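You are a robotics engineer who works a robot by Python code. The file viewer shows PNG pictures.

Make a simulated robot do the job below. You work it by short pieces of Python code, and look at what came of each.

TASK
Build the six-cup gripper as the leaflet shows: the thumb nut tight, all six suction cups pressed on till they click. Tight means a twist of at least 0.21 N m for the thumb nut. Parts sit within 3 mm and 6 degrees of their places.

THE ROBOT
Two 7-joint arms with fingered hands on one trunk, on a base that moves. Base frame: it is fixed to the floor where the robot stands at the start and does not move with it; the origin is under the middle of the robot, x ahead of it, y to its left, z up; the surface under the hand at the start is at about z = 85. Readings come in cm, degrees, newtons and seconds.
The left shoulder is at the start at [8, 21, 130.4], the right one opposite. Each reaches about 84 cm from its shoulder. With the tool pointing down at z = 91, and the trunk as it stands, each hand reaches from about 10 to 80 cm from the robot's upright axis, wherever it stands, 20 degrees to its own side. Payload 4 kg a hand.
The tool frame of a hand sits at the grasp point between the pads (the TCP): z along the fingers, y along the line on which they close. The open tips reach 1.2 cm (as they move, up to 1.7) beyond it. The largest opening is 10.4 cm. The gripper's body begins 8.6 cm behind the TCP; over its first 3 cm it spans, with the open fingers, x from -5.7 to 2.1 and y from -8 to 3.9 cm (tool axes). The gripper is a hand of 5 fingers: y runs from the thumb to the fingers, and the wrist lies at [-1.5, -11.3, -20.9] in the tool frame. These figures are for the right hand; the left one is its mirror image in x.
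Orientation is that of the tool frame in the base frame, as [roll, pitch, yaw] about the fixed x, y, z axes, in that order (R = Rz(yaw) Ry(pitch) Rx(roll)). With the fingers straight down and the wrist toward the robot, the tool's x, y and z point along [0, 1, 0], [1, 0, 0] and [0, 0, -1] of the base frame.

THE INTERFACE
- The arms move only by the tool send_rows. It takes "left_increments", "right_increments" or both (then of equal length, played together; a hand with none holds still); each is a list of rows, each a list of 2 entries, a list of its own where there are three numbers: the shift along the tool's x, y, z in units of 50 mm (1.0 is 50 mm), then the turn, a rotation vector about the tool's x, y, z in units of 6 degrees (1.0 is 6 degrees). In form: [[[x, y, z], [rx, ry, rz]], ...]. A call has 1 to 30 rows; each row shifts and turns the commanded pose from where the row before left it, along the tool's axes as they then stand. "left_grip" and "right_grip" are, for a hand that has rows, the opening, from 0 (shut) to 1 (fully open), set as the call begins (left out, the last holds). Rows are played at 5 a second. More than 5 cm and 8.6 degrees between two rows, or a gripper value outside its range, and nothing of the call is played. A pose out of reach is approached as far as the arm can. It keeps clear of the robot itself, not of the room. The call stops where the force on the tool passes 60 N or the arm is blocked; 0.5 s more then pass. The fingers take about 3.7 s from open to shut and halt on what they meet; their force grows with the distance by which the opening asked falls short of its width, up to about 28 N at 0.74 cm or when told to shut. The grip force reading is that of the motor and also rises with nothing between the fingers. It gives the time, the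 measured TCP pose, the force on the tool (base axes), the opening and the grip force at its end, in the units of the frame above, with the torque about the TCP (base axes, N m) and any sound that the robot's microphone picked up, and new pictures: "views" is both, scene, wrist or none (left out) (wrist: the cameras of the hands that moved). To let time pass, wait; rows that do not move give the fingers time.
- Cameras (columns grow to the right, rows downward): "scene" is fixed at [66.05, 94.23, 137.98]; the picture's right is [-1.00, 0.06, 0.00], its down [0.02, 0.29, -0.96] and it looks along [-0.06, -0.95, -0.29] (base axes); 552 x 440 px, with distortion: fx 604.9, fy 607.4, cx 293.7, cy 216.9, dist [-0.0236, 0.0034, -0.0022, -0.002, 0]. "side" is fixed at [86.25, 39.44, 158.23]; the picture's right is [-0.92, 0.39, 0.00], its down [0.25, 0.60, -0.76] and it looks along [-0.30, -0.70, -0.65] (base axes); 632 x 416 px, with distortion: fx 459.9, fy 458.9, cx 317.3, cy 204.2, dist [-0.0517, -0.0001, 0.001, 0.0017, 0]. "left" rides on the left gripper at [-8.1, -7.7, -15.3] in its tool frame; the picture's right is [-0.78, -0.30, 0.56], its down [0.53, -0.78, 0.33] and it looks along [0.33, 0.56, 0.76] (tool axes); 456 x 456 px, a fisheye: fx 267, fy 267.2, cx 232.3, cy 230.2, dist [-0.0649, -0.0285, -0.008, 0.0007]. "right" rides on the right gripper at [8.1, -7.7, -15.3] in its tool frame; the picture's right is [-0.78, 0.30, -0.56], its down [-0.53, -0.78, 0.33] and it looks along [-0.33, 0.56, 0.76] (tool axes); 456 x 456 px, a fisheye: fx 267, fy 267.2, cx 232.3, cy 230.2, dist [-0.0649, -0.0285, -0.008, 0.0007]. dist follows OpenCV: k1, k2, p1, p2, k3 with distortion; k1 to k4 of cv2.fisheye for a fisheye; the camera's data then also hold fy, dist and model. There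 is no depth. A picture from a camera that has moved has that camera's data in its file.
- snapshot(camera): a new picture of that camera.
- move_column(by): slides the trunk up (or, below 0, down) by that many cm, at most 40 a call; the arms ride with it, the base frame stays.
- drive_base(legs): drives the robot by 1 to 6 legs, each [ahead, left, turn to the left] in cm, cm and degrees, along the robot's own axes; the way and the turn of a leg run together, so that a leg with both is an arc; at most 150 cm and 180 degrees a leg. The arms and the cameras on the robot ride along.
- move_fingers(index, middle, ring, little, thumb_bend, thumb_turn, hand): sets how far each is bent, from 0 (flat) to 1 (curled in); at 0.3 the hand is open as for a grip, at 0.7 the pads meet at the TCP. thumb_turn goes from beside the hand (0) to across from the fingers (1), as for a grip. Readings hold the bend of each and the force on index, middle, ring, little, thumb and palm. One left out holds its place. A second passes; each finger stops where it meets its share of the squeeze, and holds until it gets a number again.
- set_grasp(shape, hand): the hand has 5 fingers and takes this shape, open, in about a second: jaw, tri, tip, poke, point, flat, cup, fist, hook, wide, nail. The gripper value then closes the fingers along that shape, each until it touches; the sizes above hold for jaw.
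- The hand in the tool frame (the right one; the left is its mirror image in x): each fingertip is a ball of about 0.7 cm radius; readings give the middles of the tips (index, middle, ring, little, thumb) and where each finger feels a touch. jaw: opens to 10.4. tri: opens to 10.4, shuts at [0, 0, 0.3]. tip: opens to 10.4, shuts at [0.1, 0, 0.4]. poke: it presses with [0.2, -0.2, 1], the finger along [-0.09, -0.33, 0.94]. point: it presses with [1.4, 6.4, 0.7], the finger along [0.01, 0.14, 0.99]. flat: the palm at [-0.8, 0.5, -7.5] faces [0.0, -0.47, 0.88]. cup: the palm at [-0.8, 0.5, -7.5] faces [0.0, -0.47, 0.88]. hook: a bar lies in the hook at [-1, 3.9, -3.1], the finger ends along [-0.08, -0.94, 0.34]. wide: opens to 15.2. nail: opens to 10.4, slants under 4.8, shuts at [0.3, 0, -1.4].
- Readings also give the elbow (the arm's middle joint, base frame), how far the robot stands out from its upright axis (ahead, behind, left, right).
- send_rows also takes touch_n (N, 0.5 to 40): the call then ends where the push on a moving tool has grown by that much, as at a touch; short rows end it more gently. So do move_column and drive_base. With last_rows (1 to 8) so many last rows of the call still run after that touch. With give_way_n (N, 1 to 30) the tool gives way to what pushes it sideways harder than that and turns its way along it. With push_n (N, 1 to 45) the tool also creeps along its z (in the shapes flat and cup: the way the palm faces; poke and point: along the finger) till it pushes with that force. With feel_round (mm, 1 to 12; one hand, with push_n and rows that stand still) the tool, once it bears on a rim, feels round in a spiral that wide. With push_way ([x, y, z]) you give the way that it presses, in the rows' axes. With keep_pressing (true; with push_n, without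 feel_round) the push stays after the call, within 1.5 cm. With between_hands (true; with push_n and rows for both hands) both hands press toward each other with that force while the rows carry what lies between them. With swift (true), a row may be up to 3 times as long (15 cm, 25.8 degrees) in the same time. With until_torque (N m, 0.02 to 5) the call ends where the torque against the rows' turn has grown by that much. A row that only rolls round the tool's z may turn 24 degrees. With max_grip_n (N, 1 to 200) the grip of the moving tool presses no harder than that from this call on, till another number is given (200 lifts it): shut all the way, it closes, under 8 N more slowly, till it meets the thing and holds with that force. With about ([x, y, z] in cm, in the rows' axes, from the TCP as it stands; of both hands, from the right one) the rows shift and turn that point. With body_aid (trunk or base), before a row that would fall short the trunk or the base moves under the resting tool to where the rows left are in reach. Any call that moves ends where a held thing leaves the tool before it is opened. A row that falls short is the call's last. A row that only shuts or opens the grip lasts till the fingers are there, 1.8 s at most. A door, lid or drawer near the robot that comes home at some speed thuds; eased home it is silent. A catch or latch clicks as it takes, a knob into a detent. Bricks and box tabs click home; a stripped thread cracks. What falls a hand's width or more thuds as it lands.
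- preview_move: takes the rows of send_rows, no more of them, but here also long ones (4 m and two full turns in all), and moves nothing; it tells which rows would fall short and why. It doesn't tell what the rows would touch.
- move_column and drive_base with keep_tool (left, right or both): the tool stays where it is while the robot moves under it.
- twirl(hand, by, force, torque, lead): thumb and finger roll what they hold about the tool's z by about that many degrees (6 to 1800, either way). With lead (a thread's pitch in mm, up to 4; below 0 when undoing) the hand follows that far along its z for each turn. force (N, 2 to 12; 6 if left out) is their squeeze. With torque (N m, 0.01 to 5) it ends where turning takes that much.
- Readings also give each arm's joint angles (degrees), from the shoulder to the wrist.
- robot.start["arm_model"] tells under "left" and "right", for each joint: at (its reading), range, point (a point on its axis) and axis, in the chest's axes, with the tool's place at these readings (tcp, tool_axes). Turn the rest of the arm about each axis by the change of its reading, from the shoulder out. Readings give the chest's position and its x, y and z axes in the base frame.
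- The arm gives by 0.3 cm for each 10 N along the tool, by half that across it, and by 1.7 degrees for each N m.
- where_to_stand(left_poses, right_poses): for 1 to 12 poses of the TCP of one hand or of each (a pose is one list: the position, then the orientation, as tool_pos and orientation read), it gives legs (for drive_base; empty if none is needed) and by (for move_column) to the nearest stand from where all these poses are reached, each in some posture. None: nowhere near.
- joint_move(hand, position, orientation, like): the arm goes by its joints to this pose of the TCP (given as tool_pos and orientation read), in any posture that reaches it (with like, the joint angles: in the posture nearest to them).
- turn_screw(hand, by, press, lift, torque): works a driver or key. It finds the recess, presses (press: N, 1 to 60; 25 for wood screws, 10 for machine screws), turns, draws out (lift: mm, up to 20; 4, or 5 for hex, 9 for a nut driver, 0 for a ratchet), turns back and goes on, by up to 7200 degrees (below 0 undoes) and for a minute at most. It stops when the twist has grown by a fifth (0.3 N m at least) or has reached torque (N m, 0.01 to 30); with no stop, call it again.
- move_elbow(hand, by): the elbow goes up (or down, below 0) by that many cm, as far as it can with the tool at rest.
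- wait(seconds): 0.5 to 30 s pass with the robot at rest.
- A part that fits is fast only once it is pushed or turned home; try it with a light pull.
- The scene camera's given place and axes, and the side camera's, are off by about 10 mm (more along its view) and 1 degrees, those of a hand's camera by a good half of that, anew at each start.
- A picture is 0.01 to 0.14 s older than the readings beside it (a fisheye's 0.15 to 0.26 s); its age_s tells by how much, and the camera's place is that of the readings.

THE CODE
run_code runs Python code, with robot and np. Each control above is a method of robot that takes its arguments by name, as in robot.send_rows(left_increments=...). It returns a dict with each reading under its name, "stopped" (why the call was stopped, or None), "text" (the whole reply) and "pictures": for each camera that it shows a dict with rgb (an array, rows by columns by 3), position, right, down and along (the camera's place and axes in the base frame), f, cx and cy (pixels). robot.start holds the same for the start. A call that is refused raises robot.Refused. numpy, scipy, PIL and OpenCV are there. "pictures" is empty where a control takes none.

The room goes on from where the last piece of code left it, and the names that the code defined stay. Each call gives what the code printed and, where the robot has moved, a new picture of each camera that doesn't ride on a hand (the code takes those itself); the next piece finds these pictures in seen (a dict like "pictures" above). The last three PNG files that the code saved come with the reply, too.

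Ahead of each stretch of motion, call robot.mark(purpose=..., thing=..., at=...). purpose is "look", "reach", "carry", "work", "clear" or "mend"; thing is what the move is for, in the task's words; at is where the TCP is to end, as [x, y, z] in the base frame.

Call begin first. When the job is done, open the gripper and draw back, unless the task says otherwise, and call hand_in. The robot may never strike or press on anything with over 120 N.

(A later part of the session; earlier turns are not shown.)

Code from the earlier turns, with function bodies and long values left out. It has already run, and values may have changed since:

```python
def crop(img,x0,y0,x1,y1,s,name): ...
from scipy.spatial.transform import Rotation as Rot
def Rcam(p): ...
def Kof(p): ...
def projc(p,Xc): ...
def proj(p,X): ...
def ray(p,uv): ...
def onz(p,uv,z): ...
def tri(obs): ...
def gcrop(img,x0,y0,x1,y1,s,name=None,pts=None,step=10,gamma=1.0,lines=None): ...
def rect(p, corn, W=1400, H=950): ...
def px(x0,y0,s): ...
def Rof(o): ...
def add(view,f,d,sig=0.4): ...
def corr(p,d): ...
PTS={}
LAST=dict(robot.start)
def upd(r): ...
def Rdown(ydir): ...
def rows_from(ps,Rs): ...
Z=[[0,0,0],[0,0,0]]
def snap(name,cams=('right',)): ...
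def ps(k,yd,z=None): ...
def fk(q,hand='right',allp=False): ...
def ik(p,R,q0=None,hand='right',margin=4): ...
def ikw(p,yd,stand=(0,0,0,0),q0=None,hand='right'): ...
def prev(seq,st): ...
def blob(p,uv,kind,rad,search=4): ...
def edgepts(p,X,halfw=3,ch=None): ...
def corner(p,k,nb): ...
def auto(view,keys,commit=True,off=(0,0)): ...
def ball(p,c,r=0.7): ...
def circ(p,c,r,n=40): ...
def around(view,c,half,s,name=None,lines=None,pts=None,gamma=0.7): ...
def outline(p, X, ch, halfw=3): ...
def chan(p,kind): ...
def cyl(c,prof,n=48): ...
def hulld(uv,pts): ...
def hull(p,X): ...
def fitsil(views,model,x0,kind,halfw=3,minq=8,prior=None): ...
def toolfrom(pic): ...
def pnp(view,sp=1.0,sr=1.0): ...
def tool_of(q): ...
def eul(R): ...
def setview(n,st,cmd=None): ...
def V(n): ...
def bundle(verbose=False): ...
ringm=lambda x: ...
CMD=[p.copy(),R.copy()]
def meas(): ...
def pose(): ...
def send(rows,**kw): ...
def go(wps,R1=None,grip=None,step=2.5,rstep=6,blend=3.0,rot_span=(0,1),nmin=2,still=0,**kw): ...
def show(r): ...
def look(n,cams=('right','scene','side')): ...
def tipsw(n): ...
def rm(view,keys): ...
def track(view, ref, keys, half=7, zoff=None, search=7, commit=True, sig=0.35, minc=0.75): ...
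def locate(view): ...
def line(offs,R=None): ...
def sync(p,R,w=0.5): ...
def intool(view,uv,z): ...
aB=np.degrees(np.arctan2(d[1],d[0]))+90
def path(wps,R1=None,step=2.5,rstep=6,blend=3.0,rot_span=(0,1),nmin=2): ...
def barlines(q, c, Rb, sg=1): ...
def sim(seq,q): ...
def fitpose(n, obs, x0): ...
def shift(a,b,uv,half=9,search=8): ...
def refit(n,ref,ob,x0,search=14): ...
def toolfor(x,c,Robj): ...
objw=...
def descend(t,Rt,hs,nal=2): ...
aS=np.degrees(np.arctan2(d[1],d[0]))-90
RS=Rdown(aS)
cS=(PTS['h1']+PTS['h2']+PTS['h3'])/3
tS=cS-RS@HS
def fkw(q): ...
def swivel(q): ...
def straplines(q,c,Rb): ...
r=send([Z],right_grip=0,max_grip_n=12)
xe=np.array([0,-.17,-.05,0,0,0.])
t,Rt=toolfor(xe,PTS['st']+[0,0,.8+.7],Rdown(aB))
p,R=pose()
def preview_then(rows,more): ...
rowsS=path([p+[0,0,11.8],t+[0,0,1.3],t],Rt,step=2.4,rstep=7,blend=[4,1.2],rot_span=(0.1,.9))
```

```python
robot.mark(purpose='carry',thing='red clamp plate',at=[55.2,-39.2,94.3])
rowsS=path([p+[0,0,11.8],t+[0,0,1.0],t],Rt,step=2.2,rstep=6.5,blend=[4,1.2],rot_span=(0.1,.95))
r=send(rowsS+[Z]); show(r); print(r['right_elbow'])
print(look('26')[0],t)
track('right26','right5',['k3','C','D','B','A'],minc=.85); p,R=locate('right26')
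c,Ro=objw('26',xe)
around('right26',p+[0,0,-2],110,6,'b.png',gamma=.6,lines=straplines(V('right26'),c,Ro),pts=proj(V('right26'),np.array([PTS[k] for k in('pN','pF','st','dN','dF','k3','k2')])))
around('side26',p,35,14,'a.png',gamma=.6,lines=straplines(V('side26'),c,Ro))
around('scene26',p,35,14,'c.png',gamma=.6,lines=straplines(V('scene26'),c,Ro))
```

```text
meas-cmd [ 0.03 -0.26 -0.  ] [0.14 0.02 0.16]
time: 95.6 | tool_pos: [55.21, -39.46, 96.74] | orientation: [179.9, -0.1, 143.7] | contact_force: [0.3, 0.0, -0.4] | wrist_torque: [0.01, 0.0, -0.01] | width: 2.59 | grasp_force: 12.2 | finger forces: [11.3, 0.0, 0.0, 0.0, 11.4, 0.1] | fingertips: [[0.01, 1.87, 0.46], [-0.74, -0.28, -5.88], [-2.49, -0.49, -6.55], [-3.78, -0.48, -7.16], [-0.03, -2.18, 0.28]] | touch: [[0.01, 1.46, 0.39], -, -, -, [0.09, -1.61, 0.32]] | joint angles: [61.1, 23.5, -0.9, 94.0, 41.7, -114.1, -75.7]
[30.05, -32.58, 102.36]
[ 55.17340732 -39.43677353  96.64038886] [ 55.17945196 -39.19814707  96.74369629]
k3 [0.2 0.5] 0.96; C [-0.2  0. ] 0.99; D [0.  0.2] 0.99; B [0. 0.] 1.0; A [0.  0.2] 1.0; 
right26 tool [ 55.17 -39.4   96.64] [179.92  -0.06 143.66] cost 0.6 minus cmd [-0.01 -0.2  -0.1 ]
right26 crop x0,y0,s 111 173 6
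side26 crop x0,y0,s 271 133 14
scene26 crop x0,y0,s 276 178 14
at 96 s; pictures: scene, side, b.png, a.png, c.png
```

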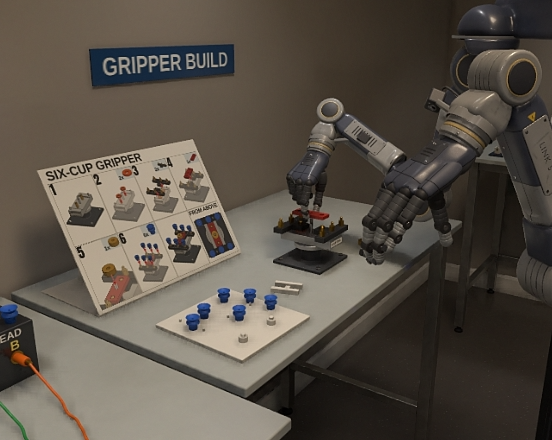

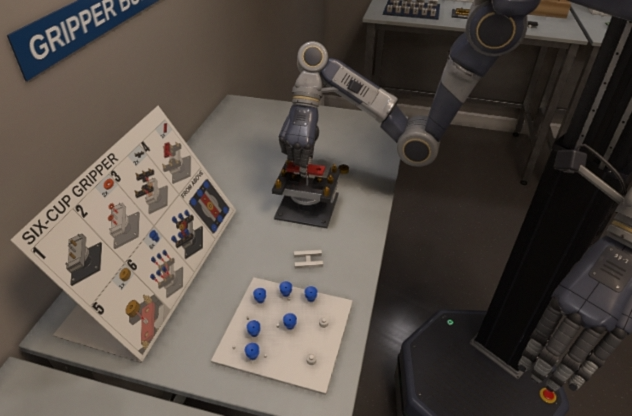

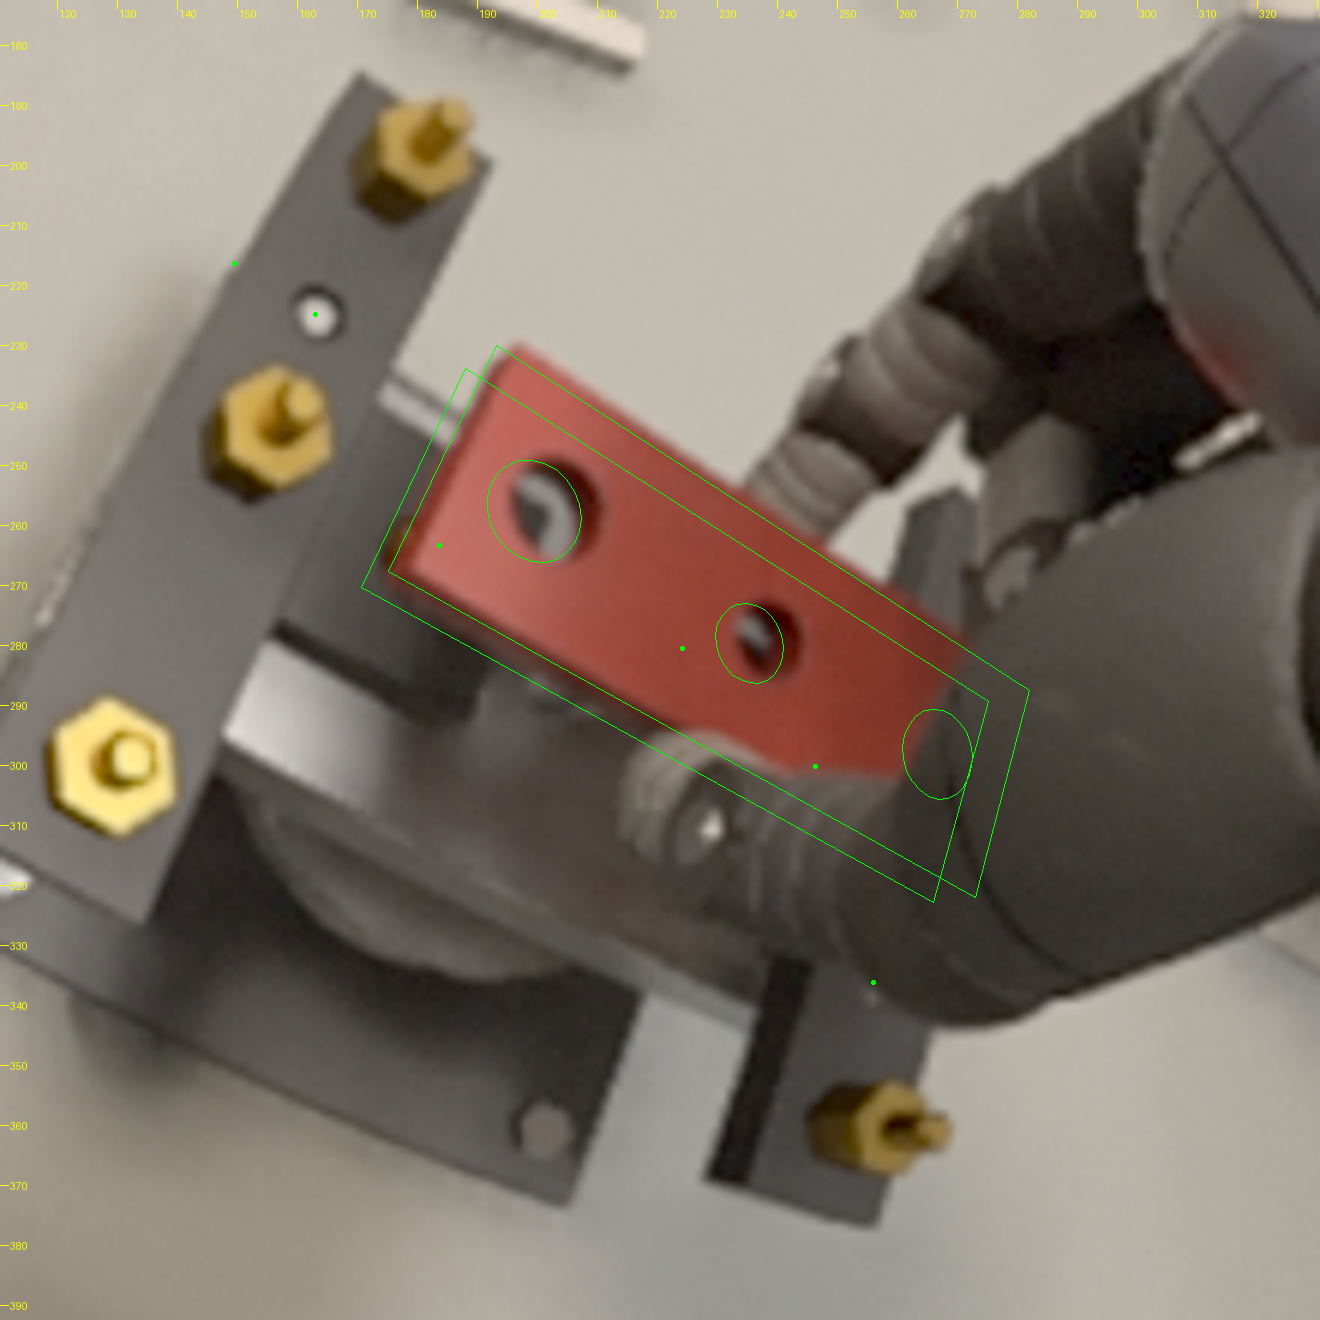

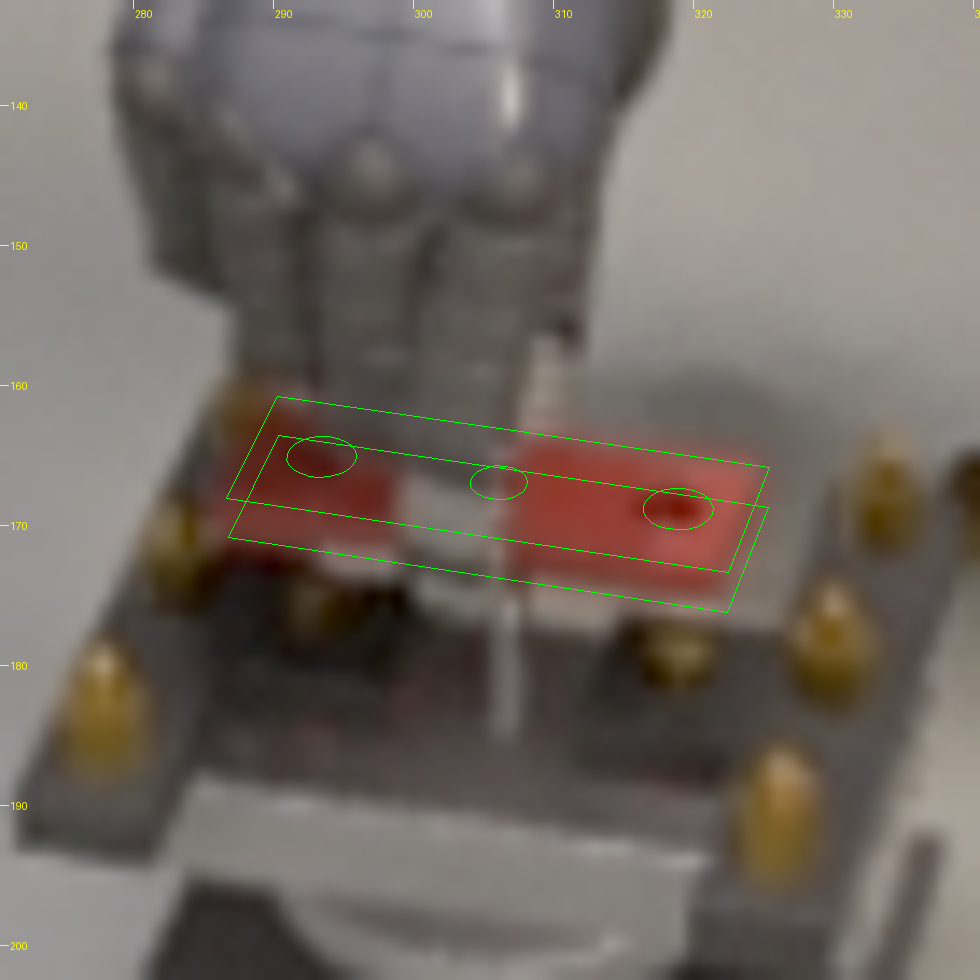

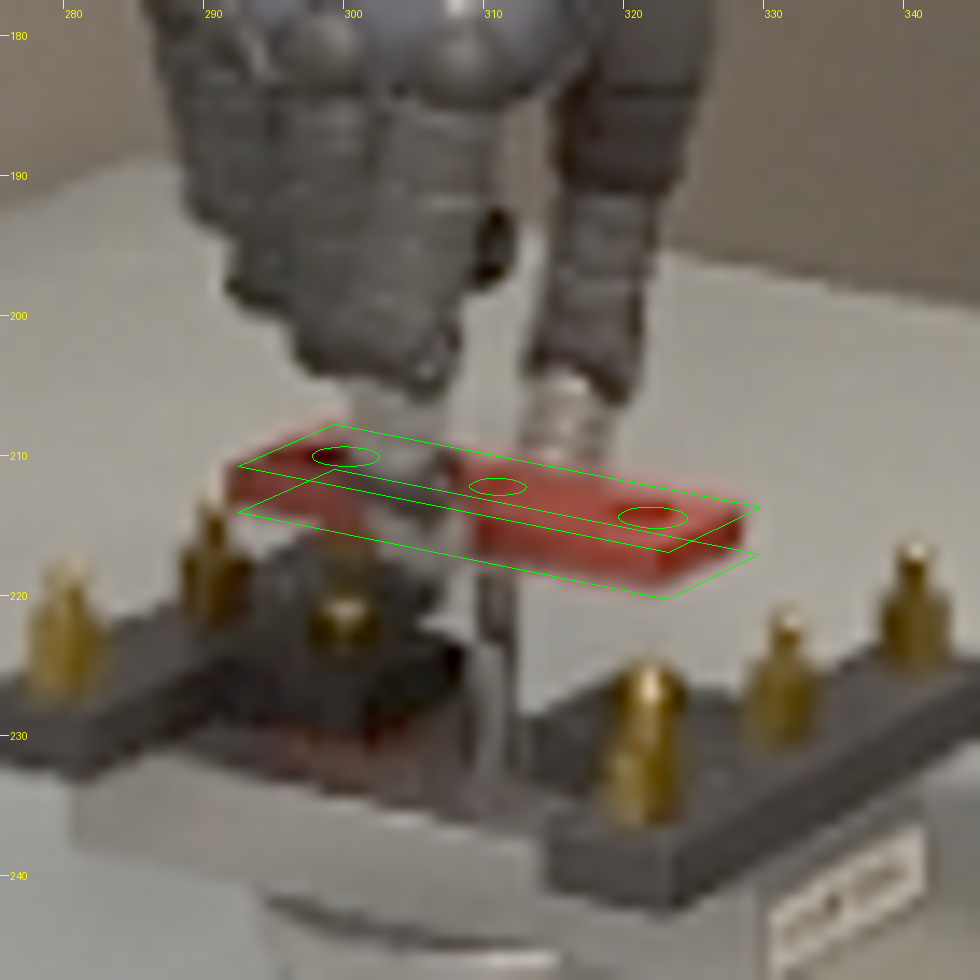

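```python
f=px(111,173,6);g=px(276,178,14);h=px(271,133,14)
add('right26',f,dict(dN=(318,316)),.3); p,R=locate('right26')
ob=[('right',l,f(*u)) for l,u in [((3,0,0),(556,507)),((0,0,0),(767,640)),((3,0,0),(556,507)),((0,0,0),(767,640)),((4.12,1.45,0),(518,340)),((4.12,-1.45,0),(408,566))]]
ob+=[('scene',l,g(*u)) for l,u in [((4.12,-1.45,0),(745,500)),((4.12,-1.45,.76),(744,542)),((4.12,1.45,.76),(657,588)),((-4.12,1.45,0),(225,465)),((-4.12,1.45,.76),(225,508)),((3,0,0),(640,509))]]
ob+=[('side',l,h(*u)) for l,u in [((3,0,0),(672,506)),((-3,0,0),(313,461))]]
x26=fitpose('26',ob,xe)
c,Ro=objw('26',x26); e=c-PTS['st']; print('hole-stud',e.round(2),np.degrees(Rot.from_matrix(Rdown(aB).T@Ro).as_rotvec()).round(1))
if np.abs(x26-xe)[:3].max()<.3 and np.abs(x26-xe)[3:].max()<4:
    CMD[0]=CMD[0]+(p-CMD[0])*.75; CMD[1]=Rot.from_matrix([CMD[1],R]).mean().as_matrix()
    xu=x26.copy(); xu[3]*=.4
    t,Rt=toolfor(xu,PTS['st']+[0,0,.78],Rdown(aB))
    hs=[.5,.32,.17,.03,-.1,-.25,-.45,-.65,-.85,-1.0,-1.13,-1.28,-1.45,-1.6,-1.72,-1.82,-1.9]
    r=send(descend(t,Rt,hs),touch_n=4); show(r)
    print(look('27')[0],t)
    track('right27','right26',['dN','C','D','B','A'],minc=.85); p,R=locate('right27')
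    cc=np.r_[PTS['st'][:2],94.27]
    around('right27',p+[0,0,-1],110,6,'b.png',gamma=.6,lines=straplines(V('right27'),cc,Rdown(aB)))
    around('scene27',p,35,14,'c.png',gamma=.6,lines=straplines(V('scene27'),cc,Rdown(aB)))
```

```text
right26 tool [ 55.15 -39.38  96.64] [179.92  -0.04 143.64] cost 1.2 minus cmd [-0.03 -0.18 -0.1 ]
pose in tool [-0.13 -0.06 -0.14 -1.87  0.89 -0.02] sd [0.02 0.03 0.05 2.09 0.72 0.49] res [-0.3 -0.2 -0.1 -0.2 -0.3 -0.2 -0.1 -0.2  0.6  0.5  1.   0.2  0.2  0.1
  0.1  0.3 -0.  -0.1  0.5 -0.1  0.5 -0.1  0.2  0.1 -0.1 -0.   0.  -0.2]
hole-stud [ 0.14 -0.18  1.48] [-2.   0.9 -0.1]
time: 97.6 | tool_pos: [55.06, -39.08, 95.93] | orientation: [-179.3, 1.3, 143.7] | contact_force: [0.0, 0.6, 1.5] | wrist_torque: [-0.02, 0.03, -0.02] | width: 2.59 | grasp_force: 11.8 | finger forces: [11.8, 0.0, 0.0, 0.0, 11.7, 0.0] | fingertips: [[0.01, 1.87, 0.46], [-0.74, -0.28, -5.88], [-2.49, -0.49, -6.55], [-3.78, -0.48, -7.16], [-0.03, -2.18, 0.28]] | touch: [[0.01, 1.51, 0.46], -, -, -, [-0.07, -1.59, 0.27]] | joint angles: [60.9, 21.8, -1.2, 95.2, 40.5, -112.5, -76.8] | stopped in row 7 (right hand): the force on the tool changed by as much as was asked; the commanded pose now lies on the row's line, as far along as the tool got
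[ 55.05503109 -39.07522707  95.89971922] [ 55.00640045 -39.20947659  95.93455902]
dN [-0.5 -0.5] 0.99; C [-0.2 -0.2] 1.0; D [ 0.  -0.2] 0.99; B [-0.2 -0.2] 1.0; A [ 0.  -0.2] 1.0; 
right27 tool [ 55.1  -39.1   95.88] [-179.33    1.27  143.67] cost 0.4 minus cmd [ 0.04 -0.02 -0.05]
right27 crop x0,y0,s 118 170 6
scene27 crop x0,y0,s 276 181 14
at 98 s; pictures: scene, side, b.png, c.png
```

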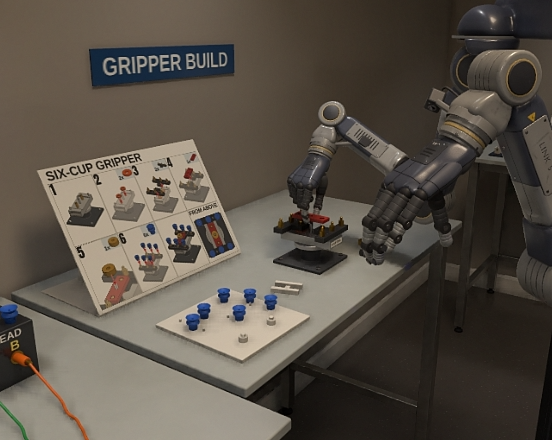

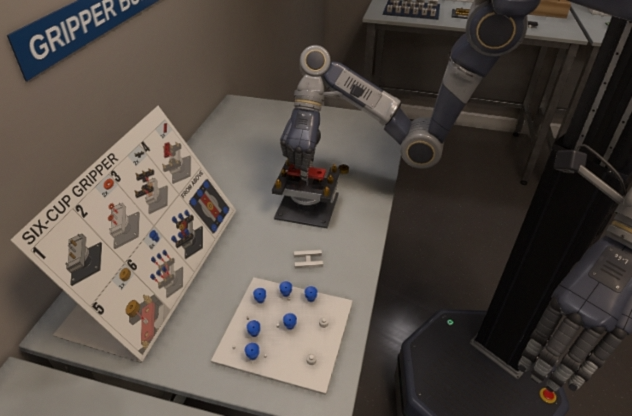

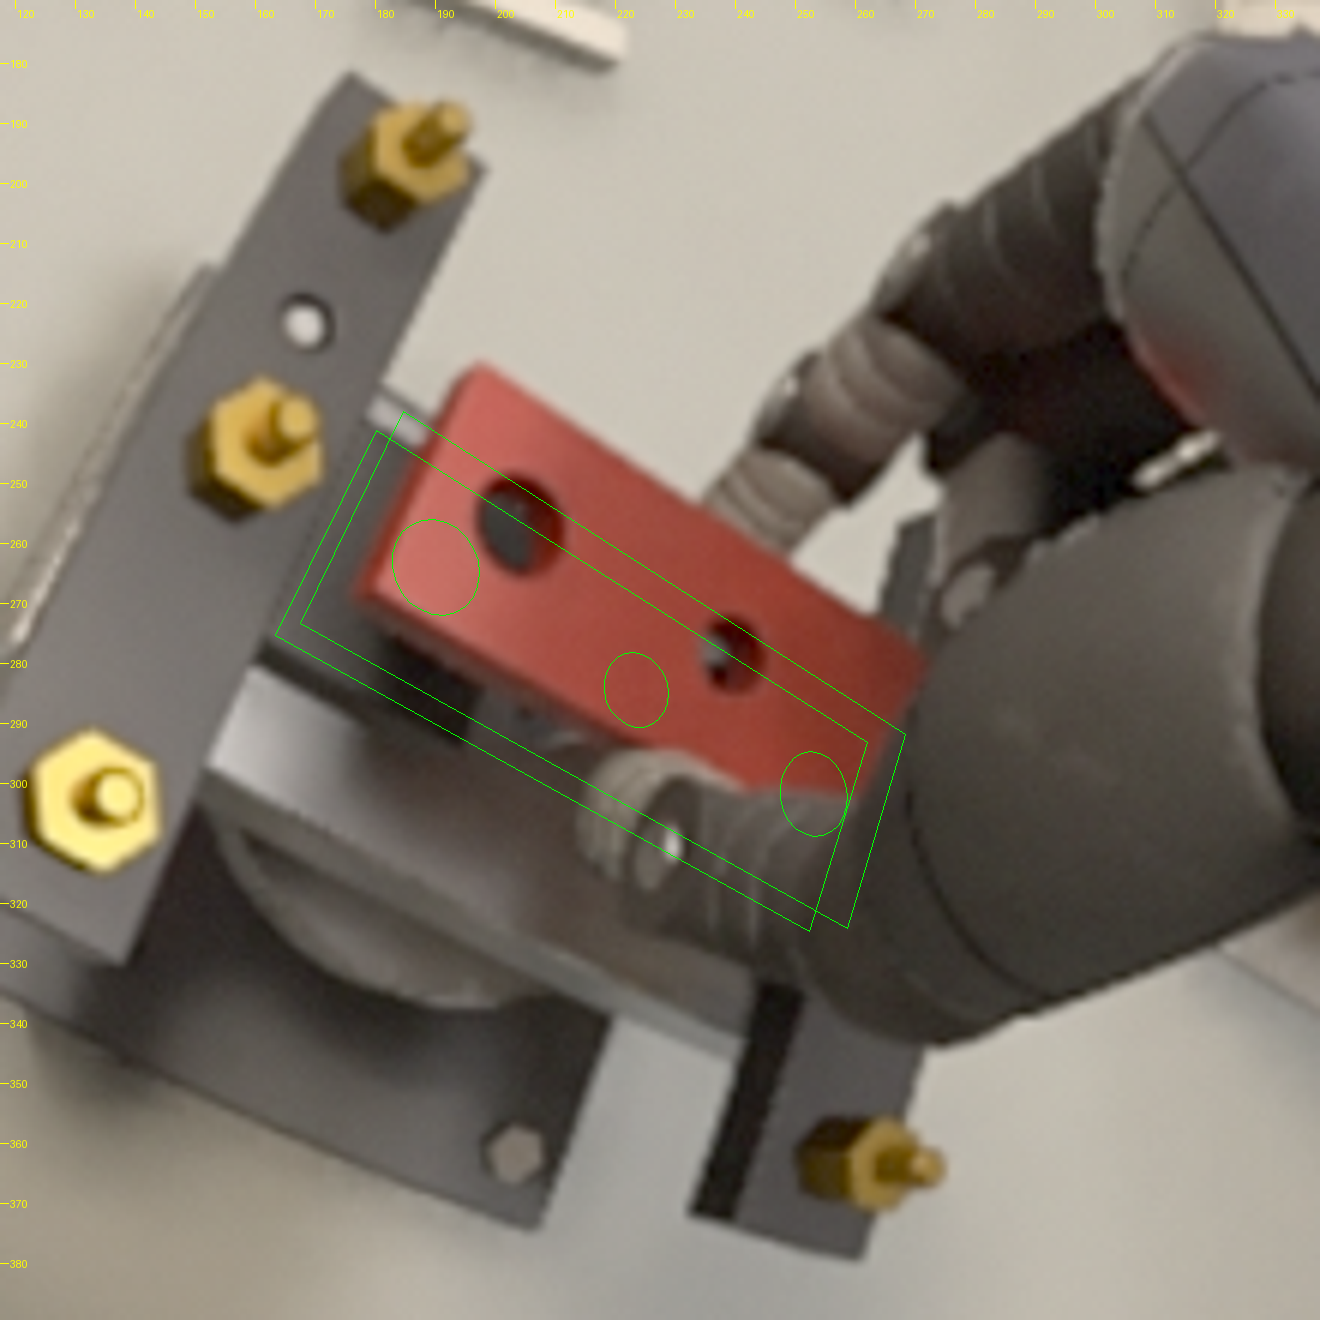

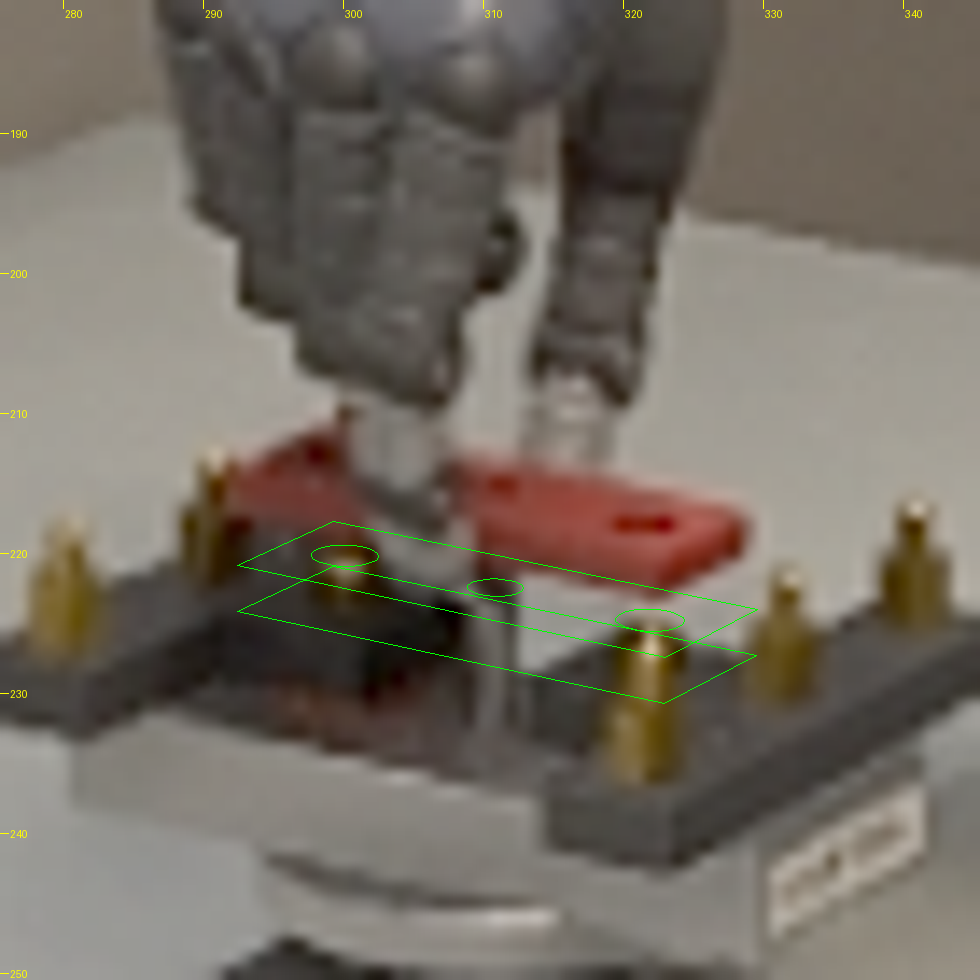

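```python
CMD[0]=p.copy(); CMD[1]=Rt.copy()
hs=[-.03,-.03,-.1,-.2,-.32,-.48,-.65,-.85,-1.0,-1.13,-1.28,-1.45,-1.6,-1.72,-1.82,-1.9]
r=send(descend(t+[-.01,-.01,0],Rt,hs,nal=1),touch_n=4); show(r)
print(look('28')[0],t)
track('right28','right26',['dN','C','D','B','A'],minc=.85); p,R=locate('right28')
around('right28',p+[0,0,-1],110,6,'b.png',gamma=.6,lines=straplines(V('right28'),cc,Rdown(aB)))
around('scene28',p,35,14,'c.png',gamma=.6,lines=straplines(V('scene28'),cc,Rdown(aB)))
```

```text
meas-cmd [ 0.   -0.07  0.14] [-0.12 -0.41  0.17]
time: 101.2 | tool_pos: [55.0, -39.29, 94.17] | orientation: [-179.4, 1.3, 143.7] | contact_force: [-0.2, -1.0, 2.4] | wrist_torque: [0.03, 0.03, 0.0] | width: 2.49 | grasp_force: 12.0 | finger forces: [10.7, 0.1, 0.0, 0.1, 11.5, 0.0] | fingertips: [[0.13, 1.92, 0.4], [-0.74, -0.28, -5.88], [-2.51, -0.4, -6.49], [-3.78, -0.48, -7.16], [0.04, -2.0, 0.29]] | touch: [[0.12, 1.58, 0.36], -, -, -, [0.08, -1.55, 0.28]] | joint angles: [61.2, 20.1, -1.2, 93.6, 39.7, -110.1, -79.4]
[ 54.97052255 -39.31053847  94.16341813] [ 55.00640045 -39.20947659  95.93455902]
dN [0.8 0.5] 0.99; C [0.2 0.2] 0.99; D [0.2 0.2] 0.99; B [0.  0.2] 1.0; A [0.  0.5] 0.99; 
right28 tool [ 54.92 -39.28  94.17] [-179.43    1.29  143.66] cost 0.6 minus cmd [-0.08 -0.06  0.13]
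right28 crop x0,y0,s 118 170 6
scene28 crop x0,y0,s 277 188 14
at 101 s; pictures: scene, side, b.png, c.png
```

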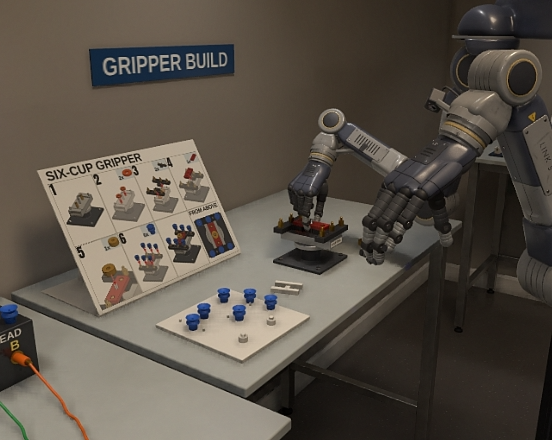

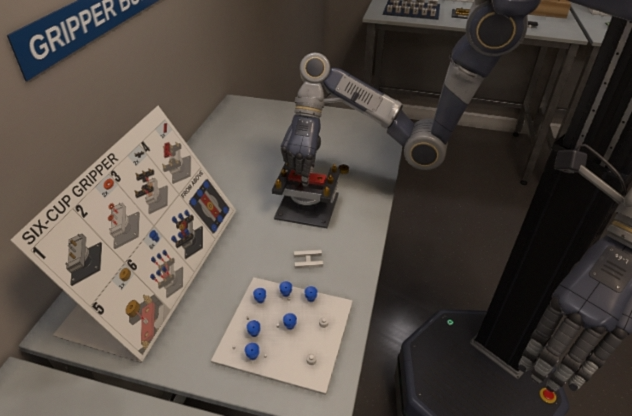

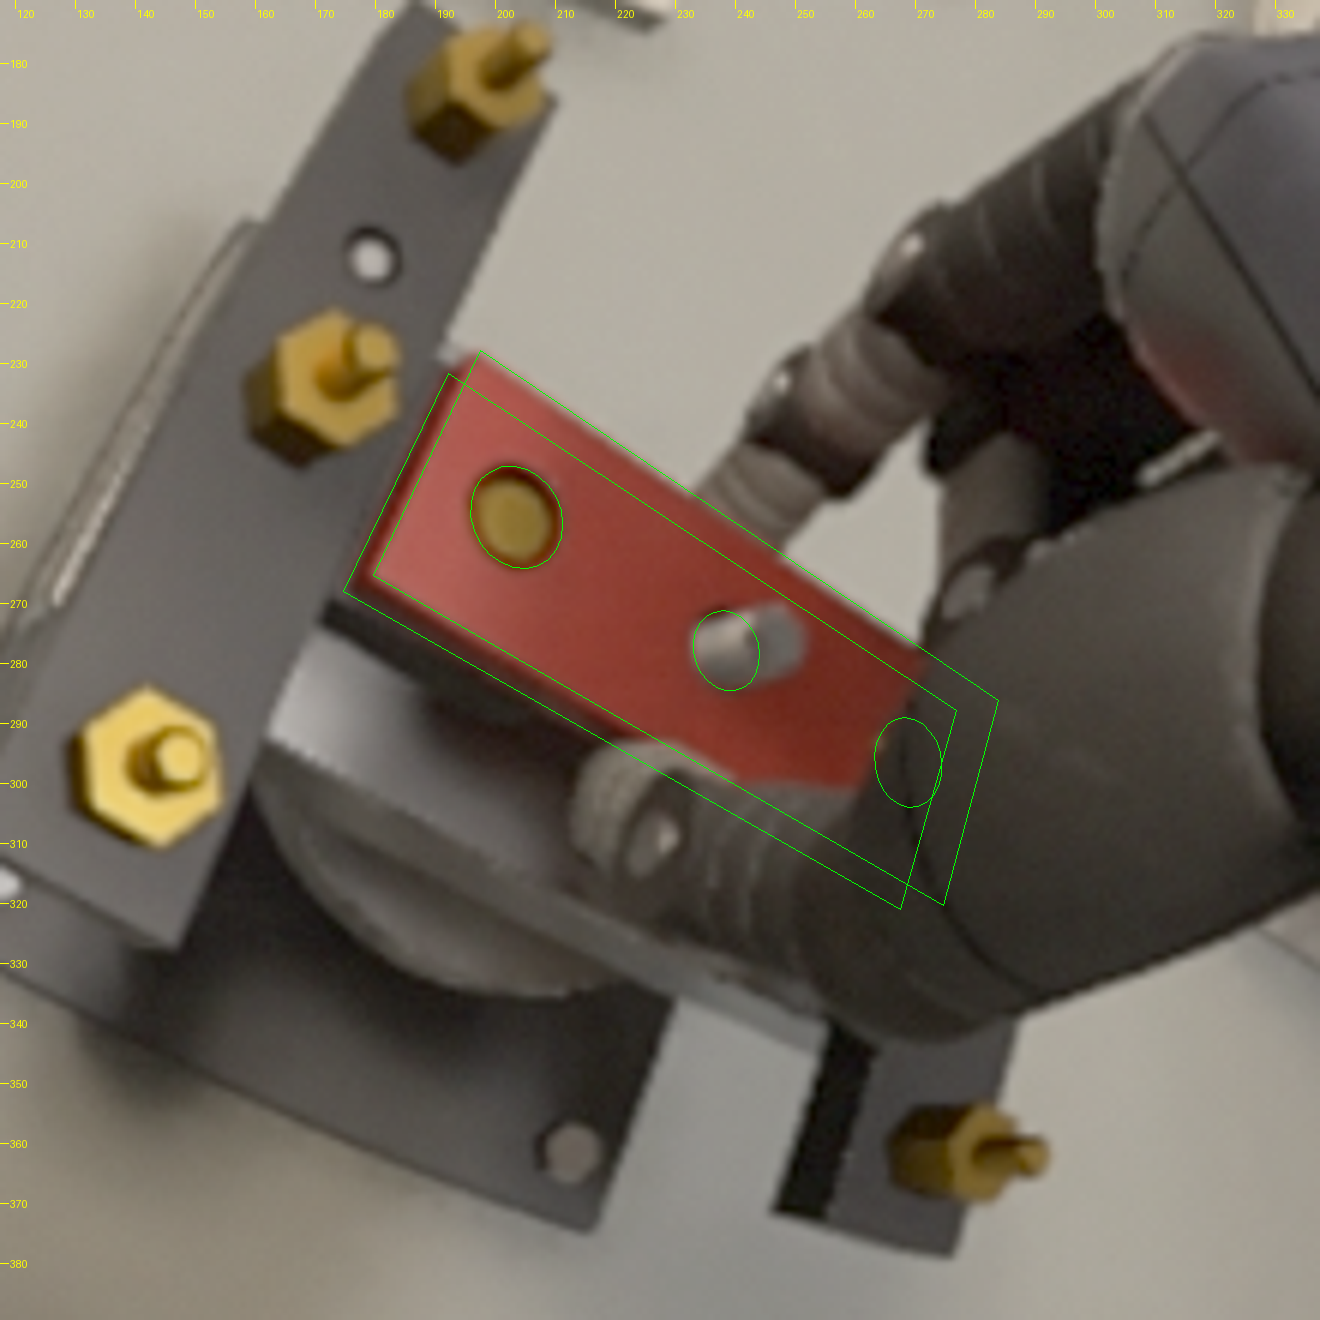

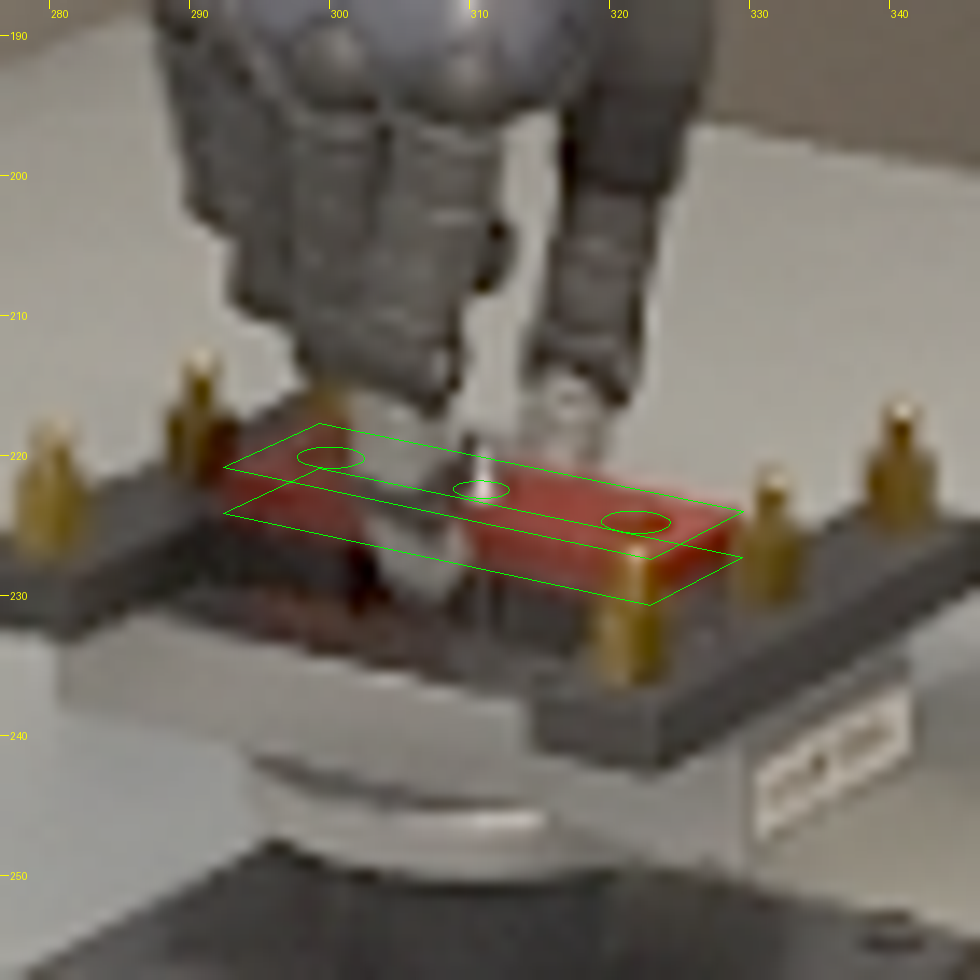

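```python
nutm=lambda x:cyl(x[:3],[(x[3],0),(x[3],84.95-x[2])])
xn,e=fitsil(['right0','right11','right12','scene0','side0','side14'],nutm,list(PTS['nut'])+[1.4],'nb'); print('nut',xn.round(2),e)
CMD[0]=CMD[0]+[-.03,-.02,.05]
HN=np.array([0,-.15,0]); Rn=Rdown(-5); tn=np.r_[xn[:2],86.28]-Rn@HN; p,R=pose()
sim([(p+[0,0,3.5],50),((p+tn)/2*[1,1,0]+[0,0,97.3],20),(tn+[0,0,9],0),(tn,-5)],LAST['right_joint angles'])
robot.mark(purpose='clear',thing='red clamp plate',at=(p+[0,0,4]).round(1).tolist())
r=send([Z],right_grip=0.40); 
robot.mark(purpose='reach',thing='thumb nut',at=tn.round(1).tolist())
r=go([p+[0,0,4.2],tn+[0,0,10.5],tn+[0,0,2]],Rn,step=2.4,rstep=7,blend=[2,4.5],rot_span=(.07,.7),still=1); show(r); print(r['right_elbow'])
print(look('29')[0],tn)
gcrop(V('right29')['rgb'],0,0,456,456,3,'a.png',step=50,pts=proj(V('right29'),np.array(list(PTS.values()))),gamma=.7,lines=[hull(V('right29'),nutm(xn))])
around('scene29',PTS['st'],45,13,'c.png',gamma=.6)
around('side29',PTS['st'],45,13,'b.png',gamma=.6)
```

```text
nut [ 40.68 -49.19  86.26   1.42] 0.29073078919975615
[ 55.  -39.2  97.6] 50 [  61.   23.   -0.   97.   41. -114.  -72.] 0.0 elbow [ 30. -32. 102.]
[ 47.9 -44.2  97.3] 20 [  69.   11.    9.  111.   37. -109.  -61.] 0.0 elbow [ 25. -29. 101.]
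[ 40.8 -49.2  95.3] 0 [  77.    4.   17.  114.   35. -104.  -62.] 0.0 elbow [ 23. -26. 100.]
[ 40.8 -49.2  86.3] -5 [ 76.  -5.  16. 104.  35. -84. -66.] 0.0 elbow [ 20. -22. 101.]
meas-cmd [ 0.02 -0.07  0.02] [-0.12 -0.41  0.17]
meas-cmd [ 0.12 -0.13 -0.2 ] [-0.03 -0.4   0.2 ]
time: 107.0 | tool_pos: [40.95, -49.33, 88.08] | orientation: [179.6, 0.0, 85.2] | contact_force: [0.1, 0.3, 0.0] | wrist_torque: [-0.01, -0.01, -0.02] | width: 4.07 | grasp_force: 0.0 | finger forces: [0.0, 0.1, 0.0, 0.1, 0.0, 0.0] | fingertips: [[0.0, 2.82, 0.37], [-0.7, -0.45, -4.68], [-2.51, -0.75, -5.5], [-3.78, -0.79, -6.19], [0.03, -2.9, 0.28]] | joint angles: [74.4, -3.8, 18.4, 106.3, 35.7, -87.4, -65.0]
[20.77, -22.63, 100.48]
[ 40.96133717 -49.30143724  88.11090045] [ 40.82671033 -49.20098721  86.28      ]
scene29 crop x0,y0,s 266 173 13
side29 crop x0,y0,s 261 127 13
at 107 s; pictures: scene, side, a.png, c.png, b.png
```

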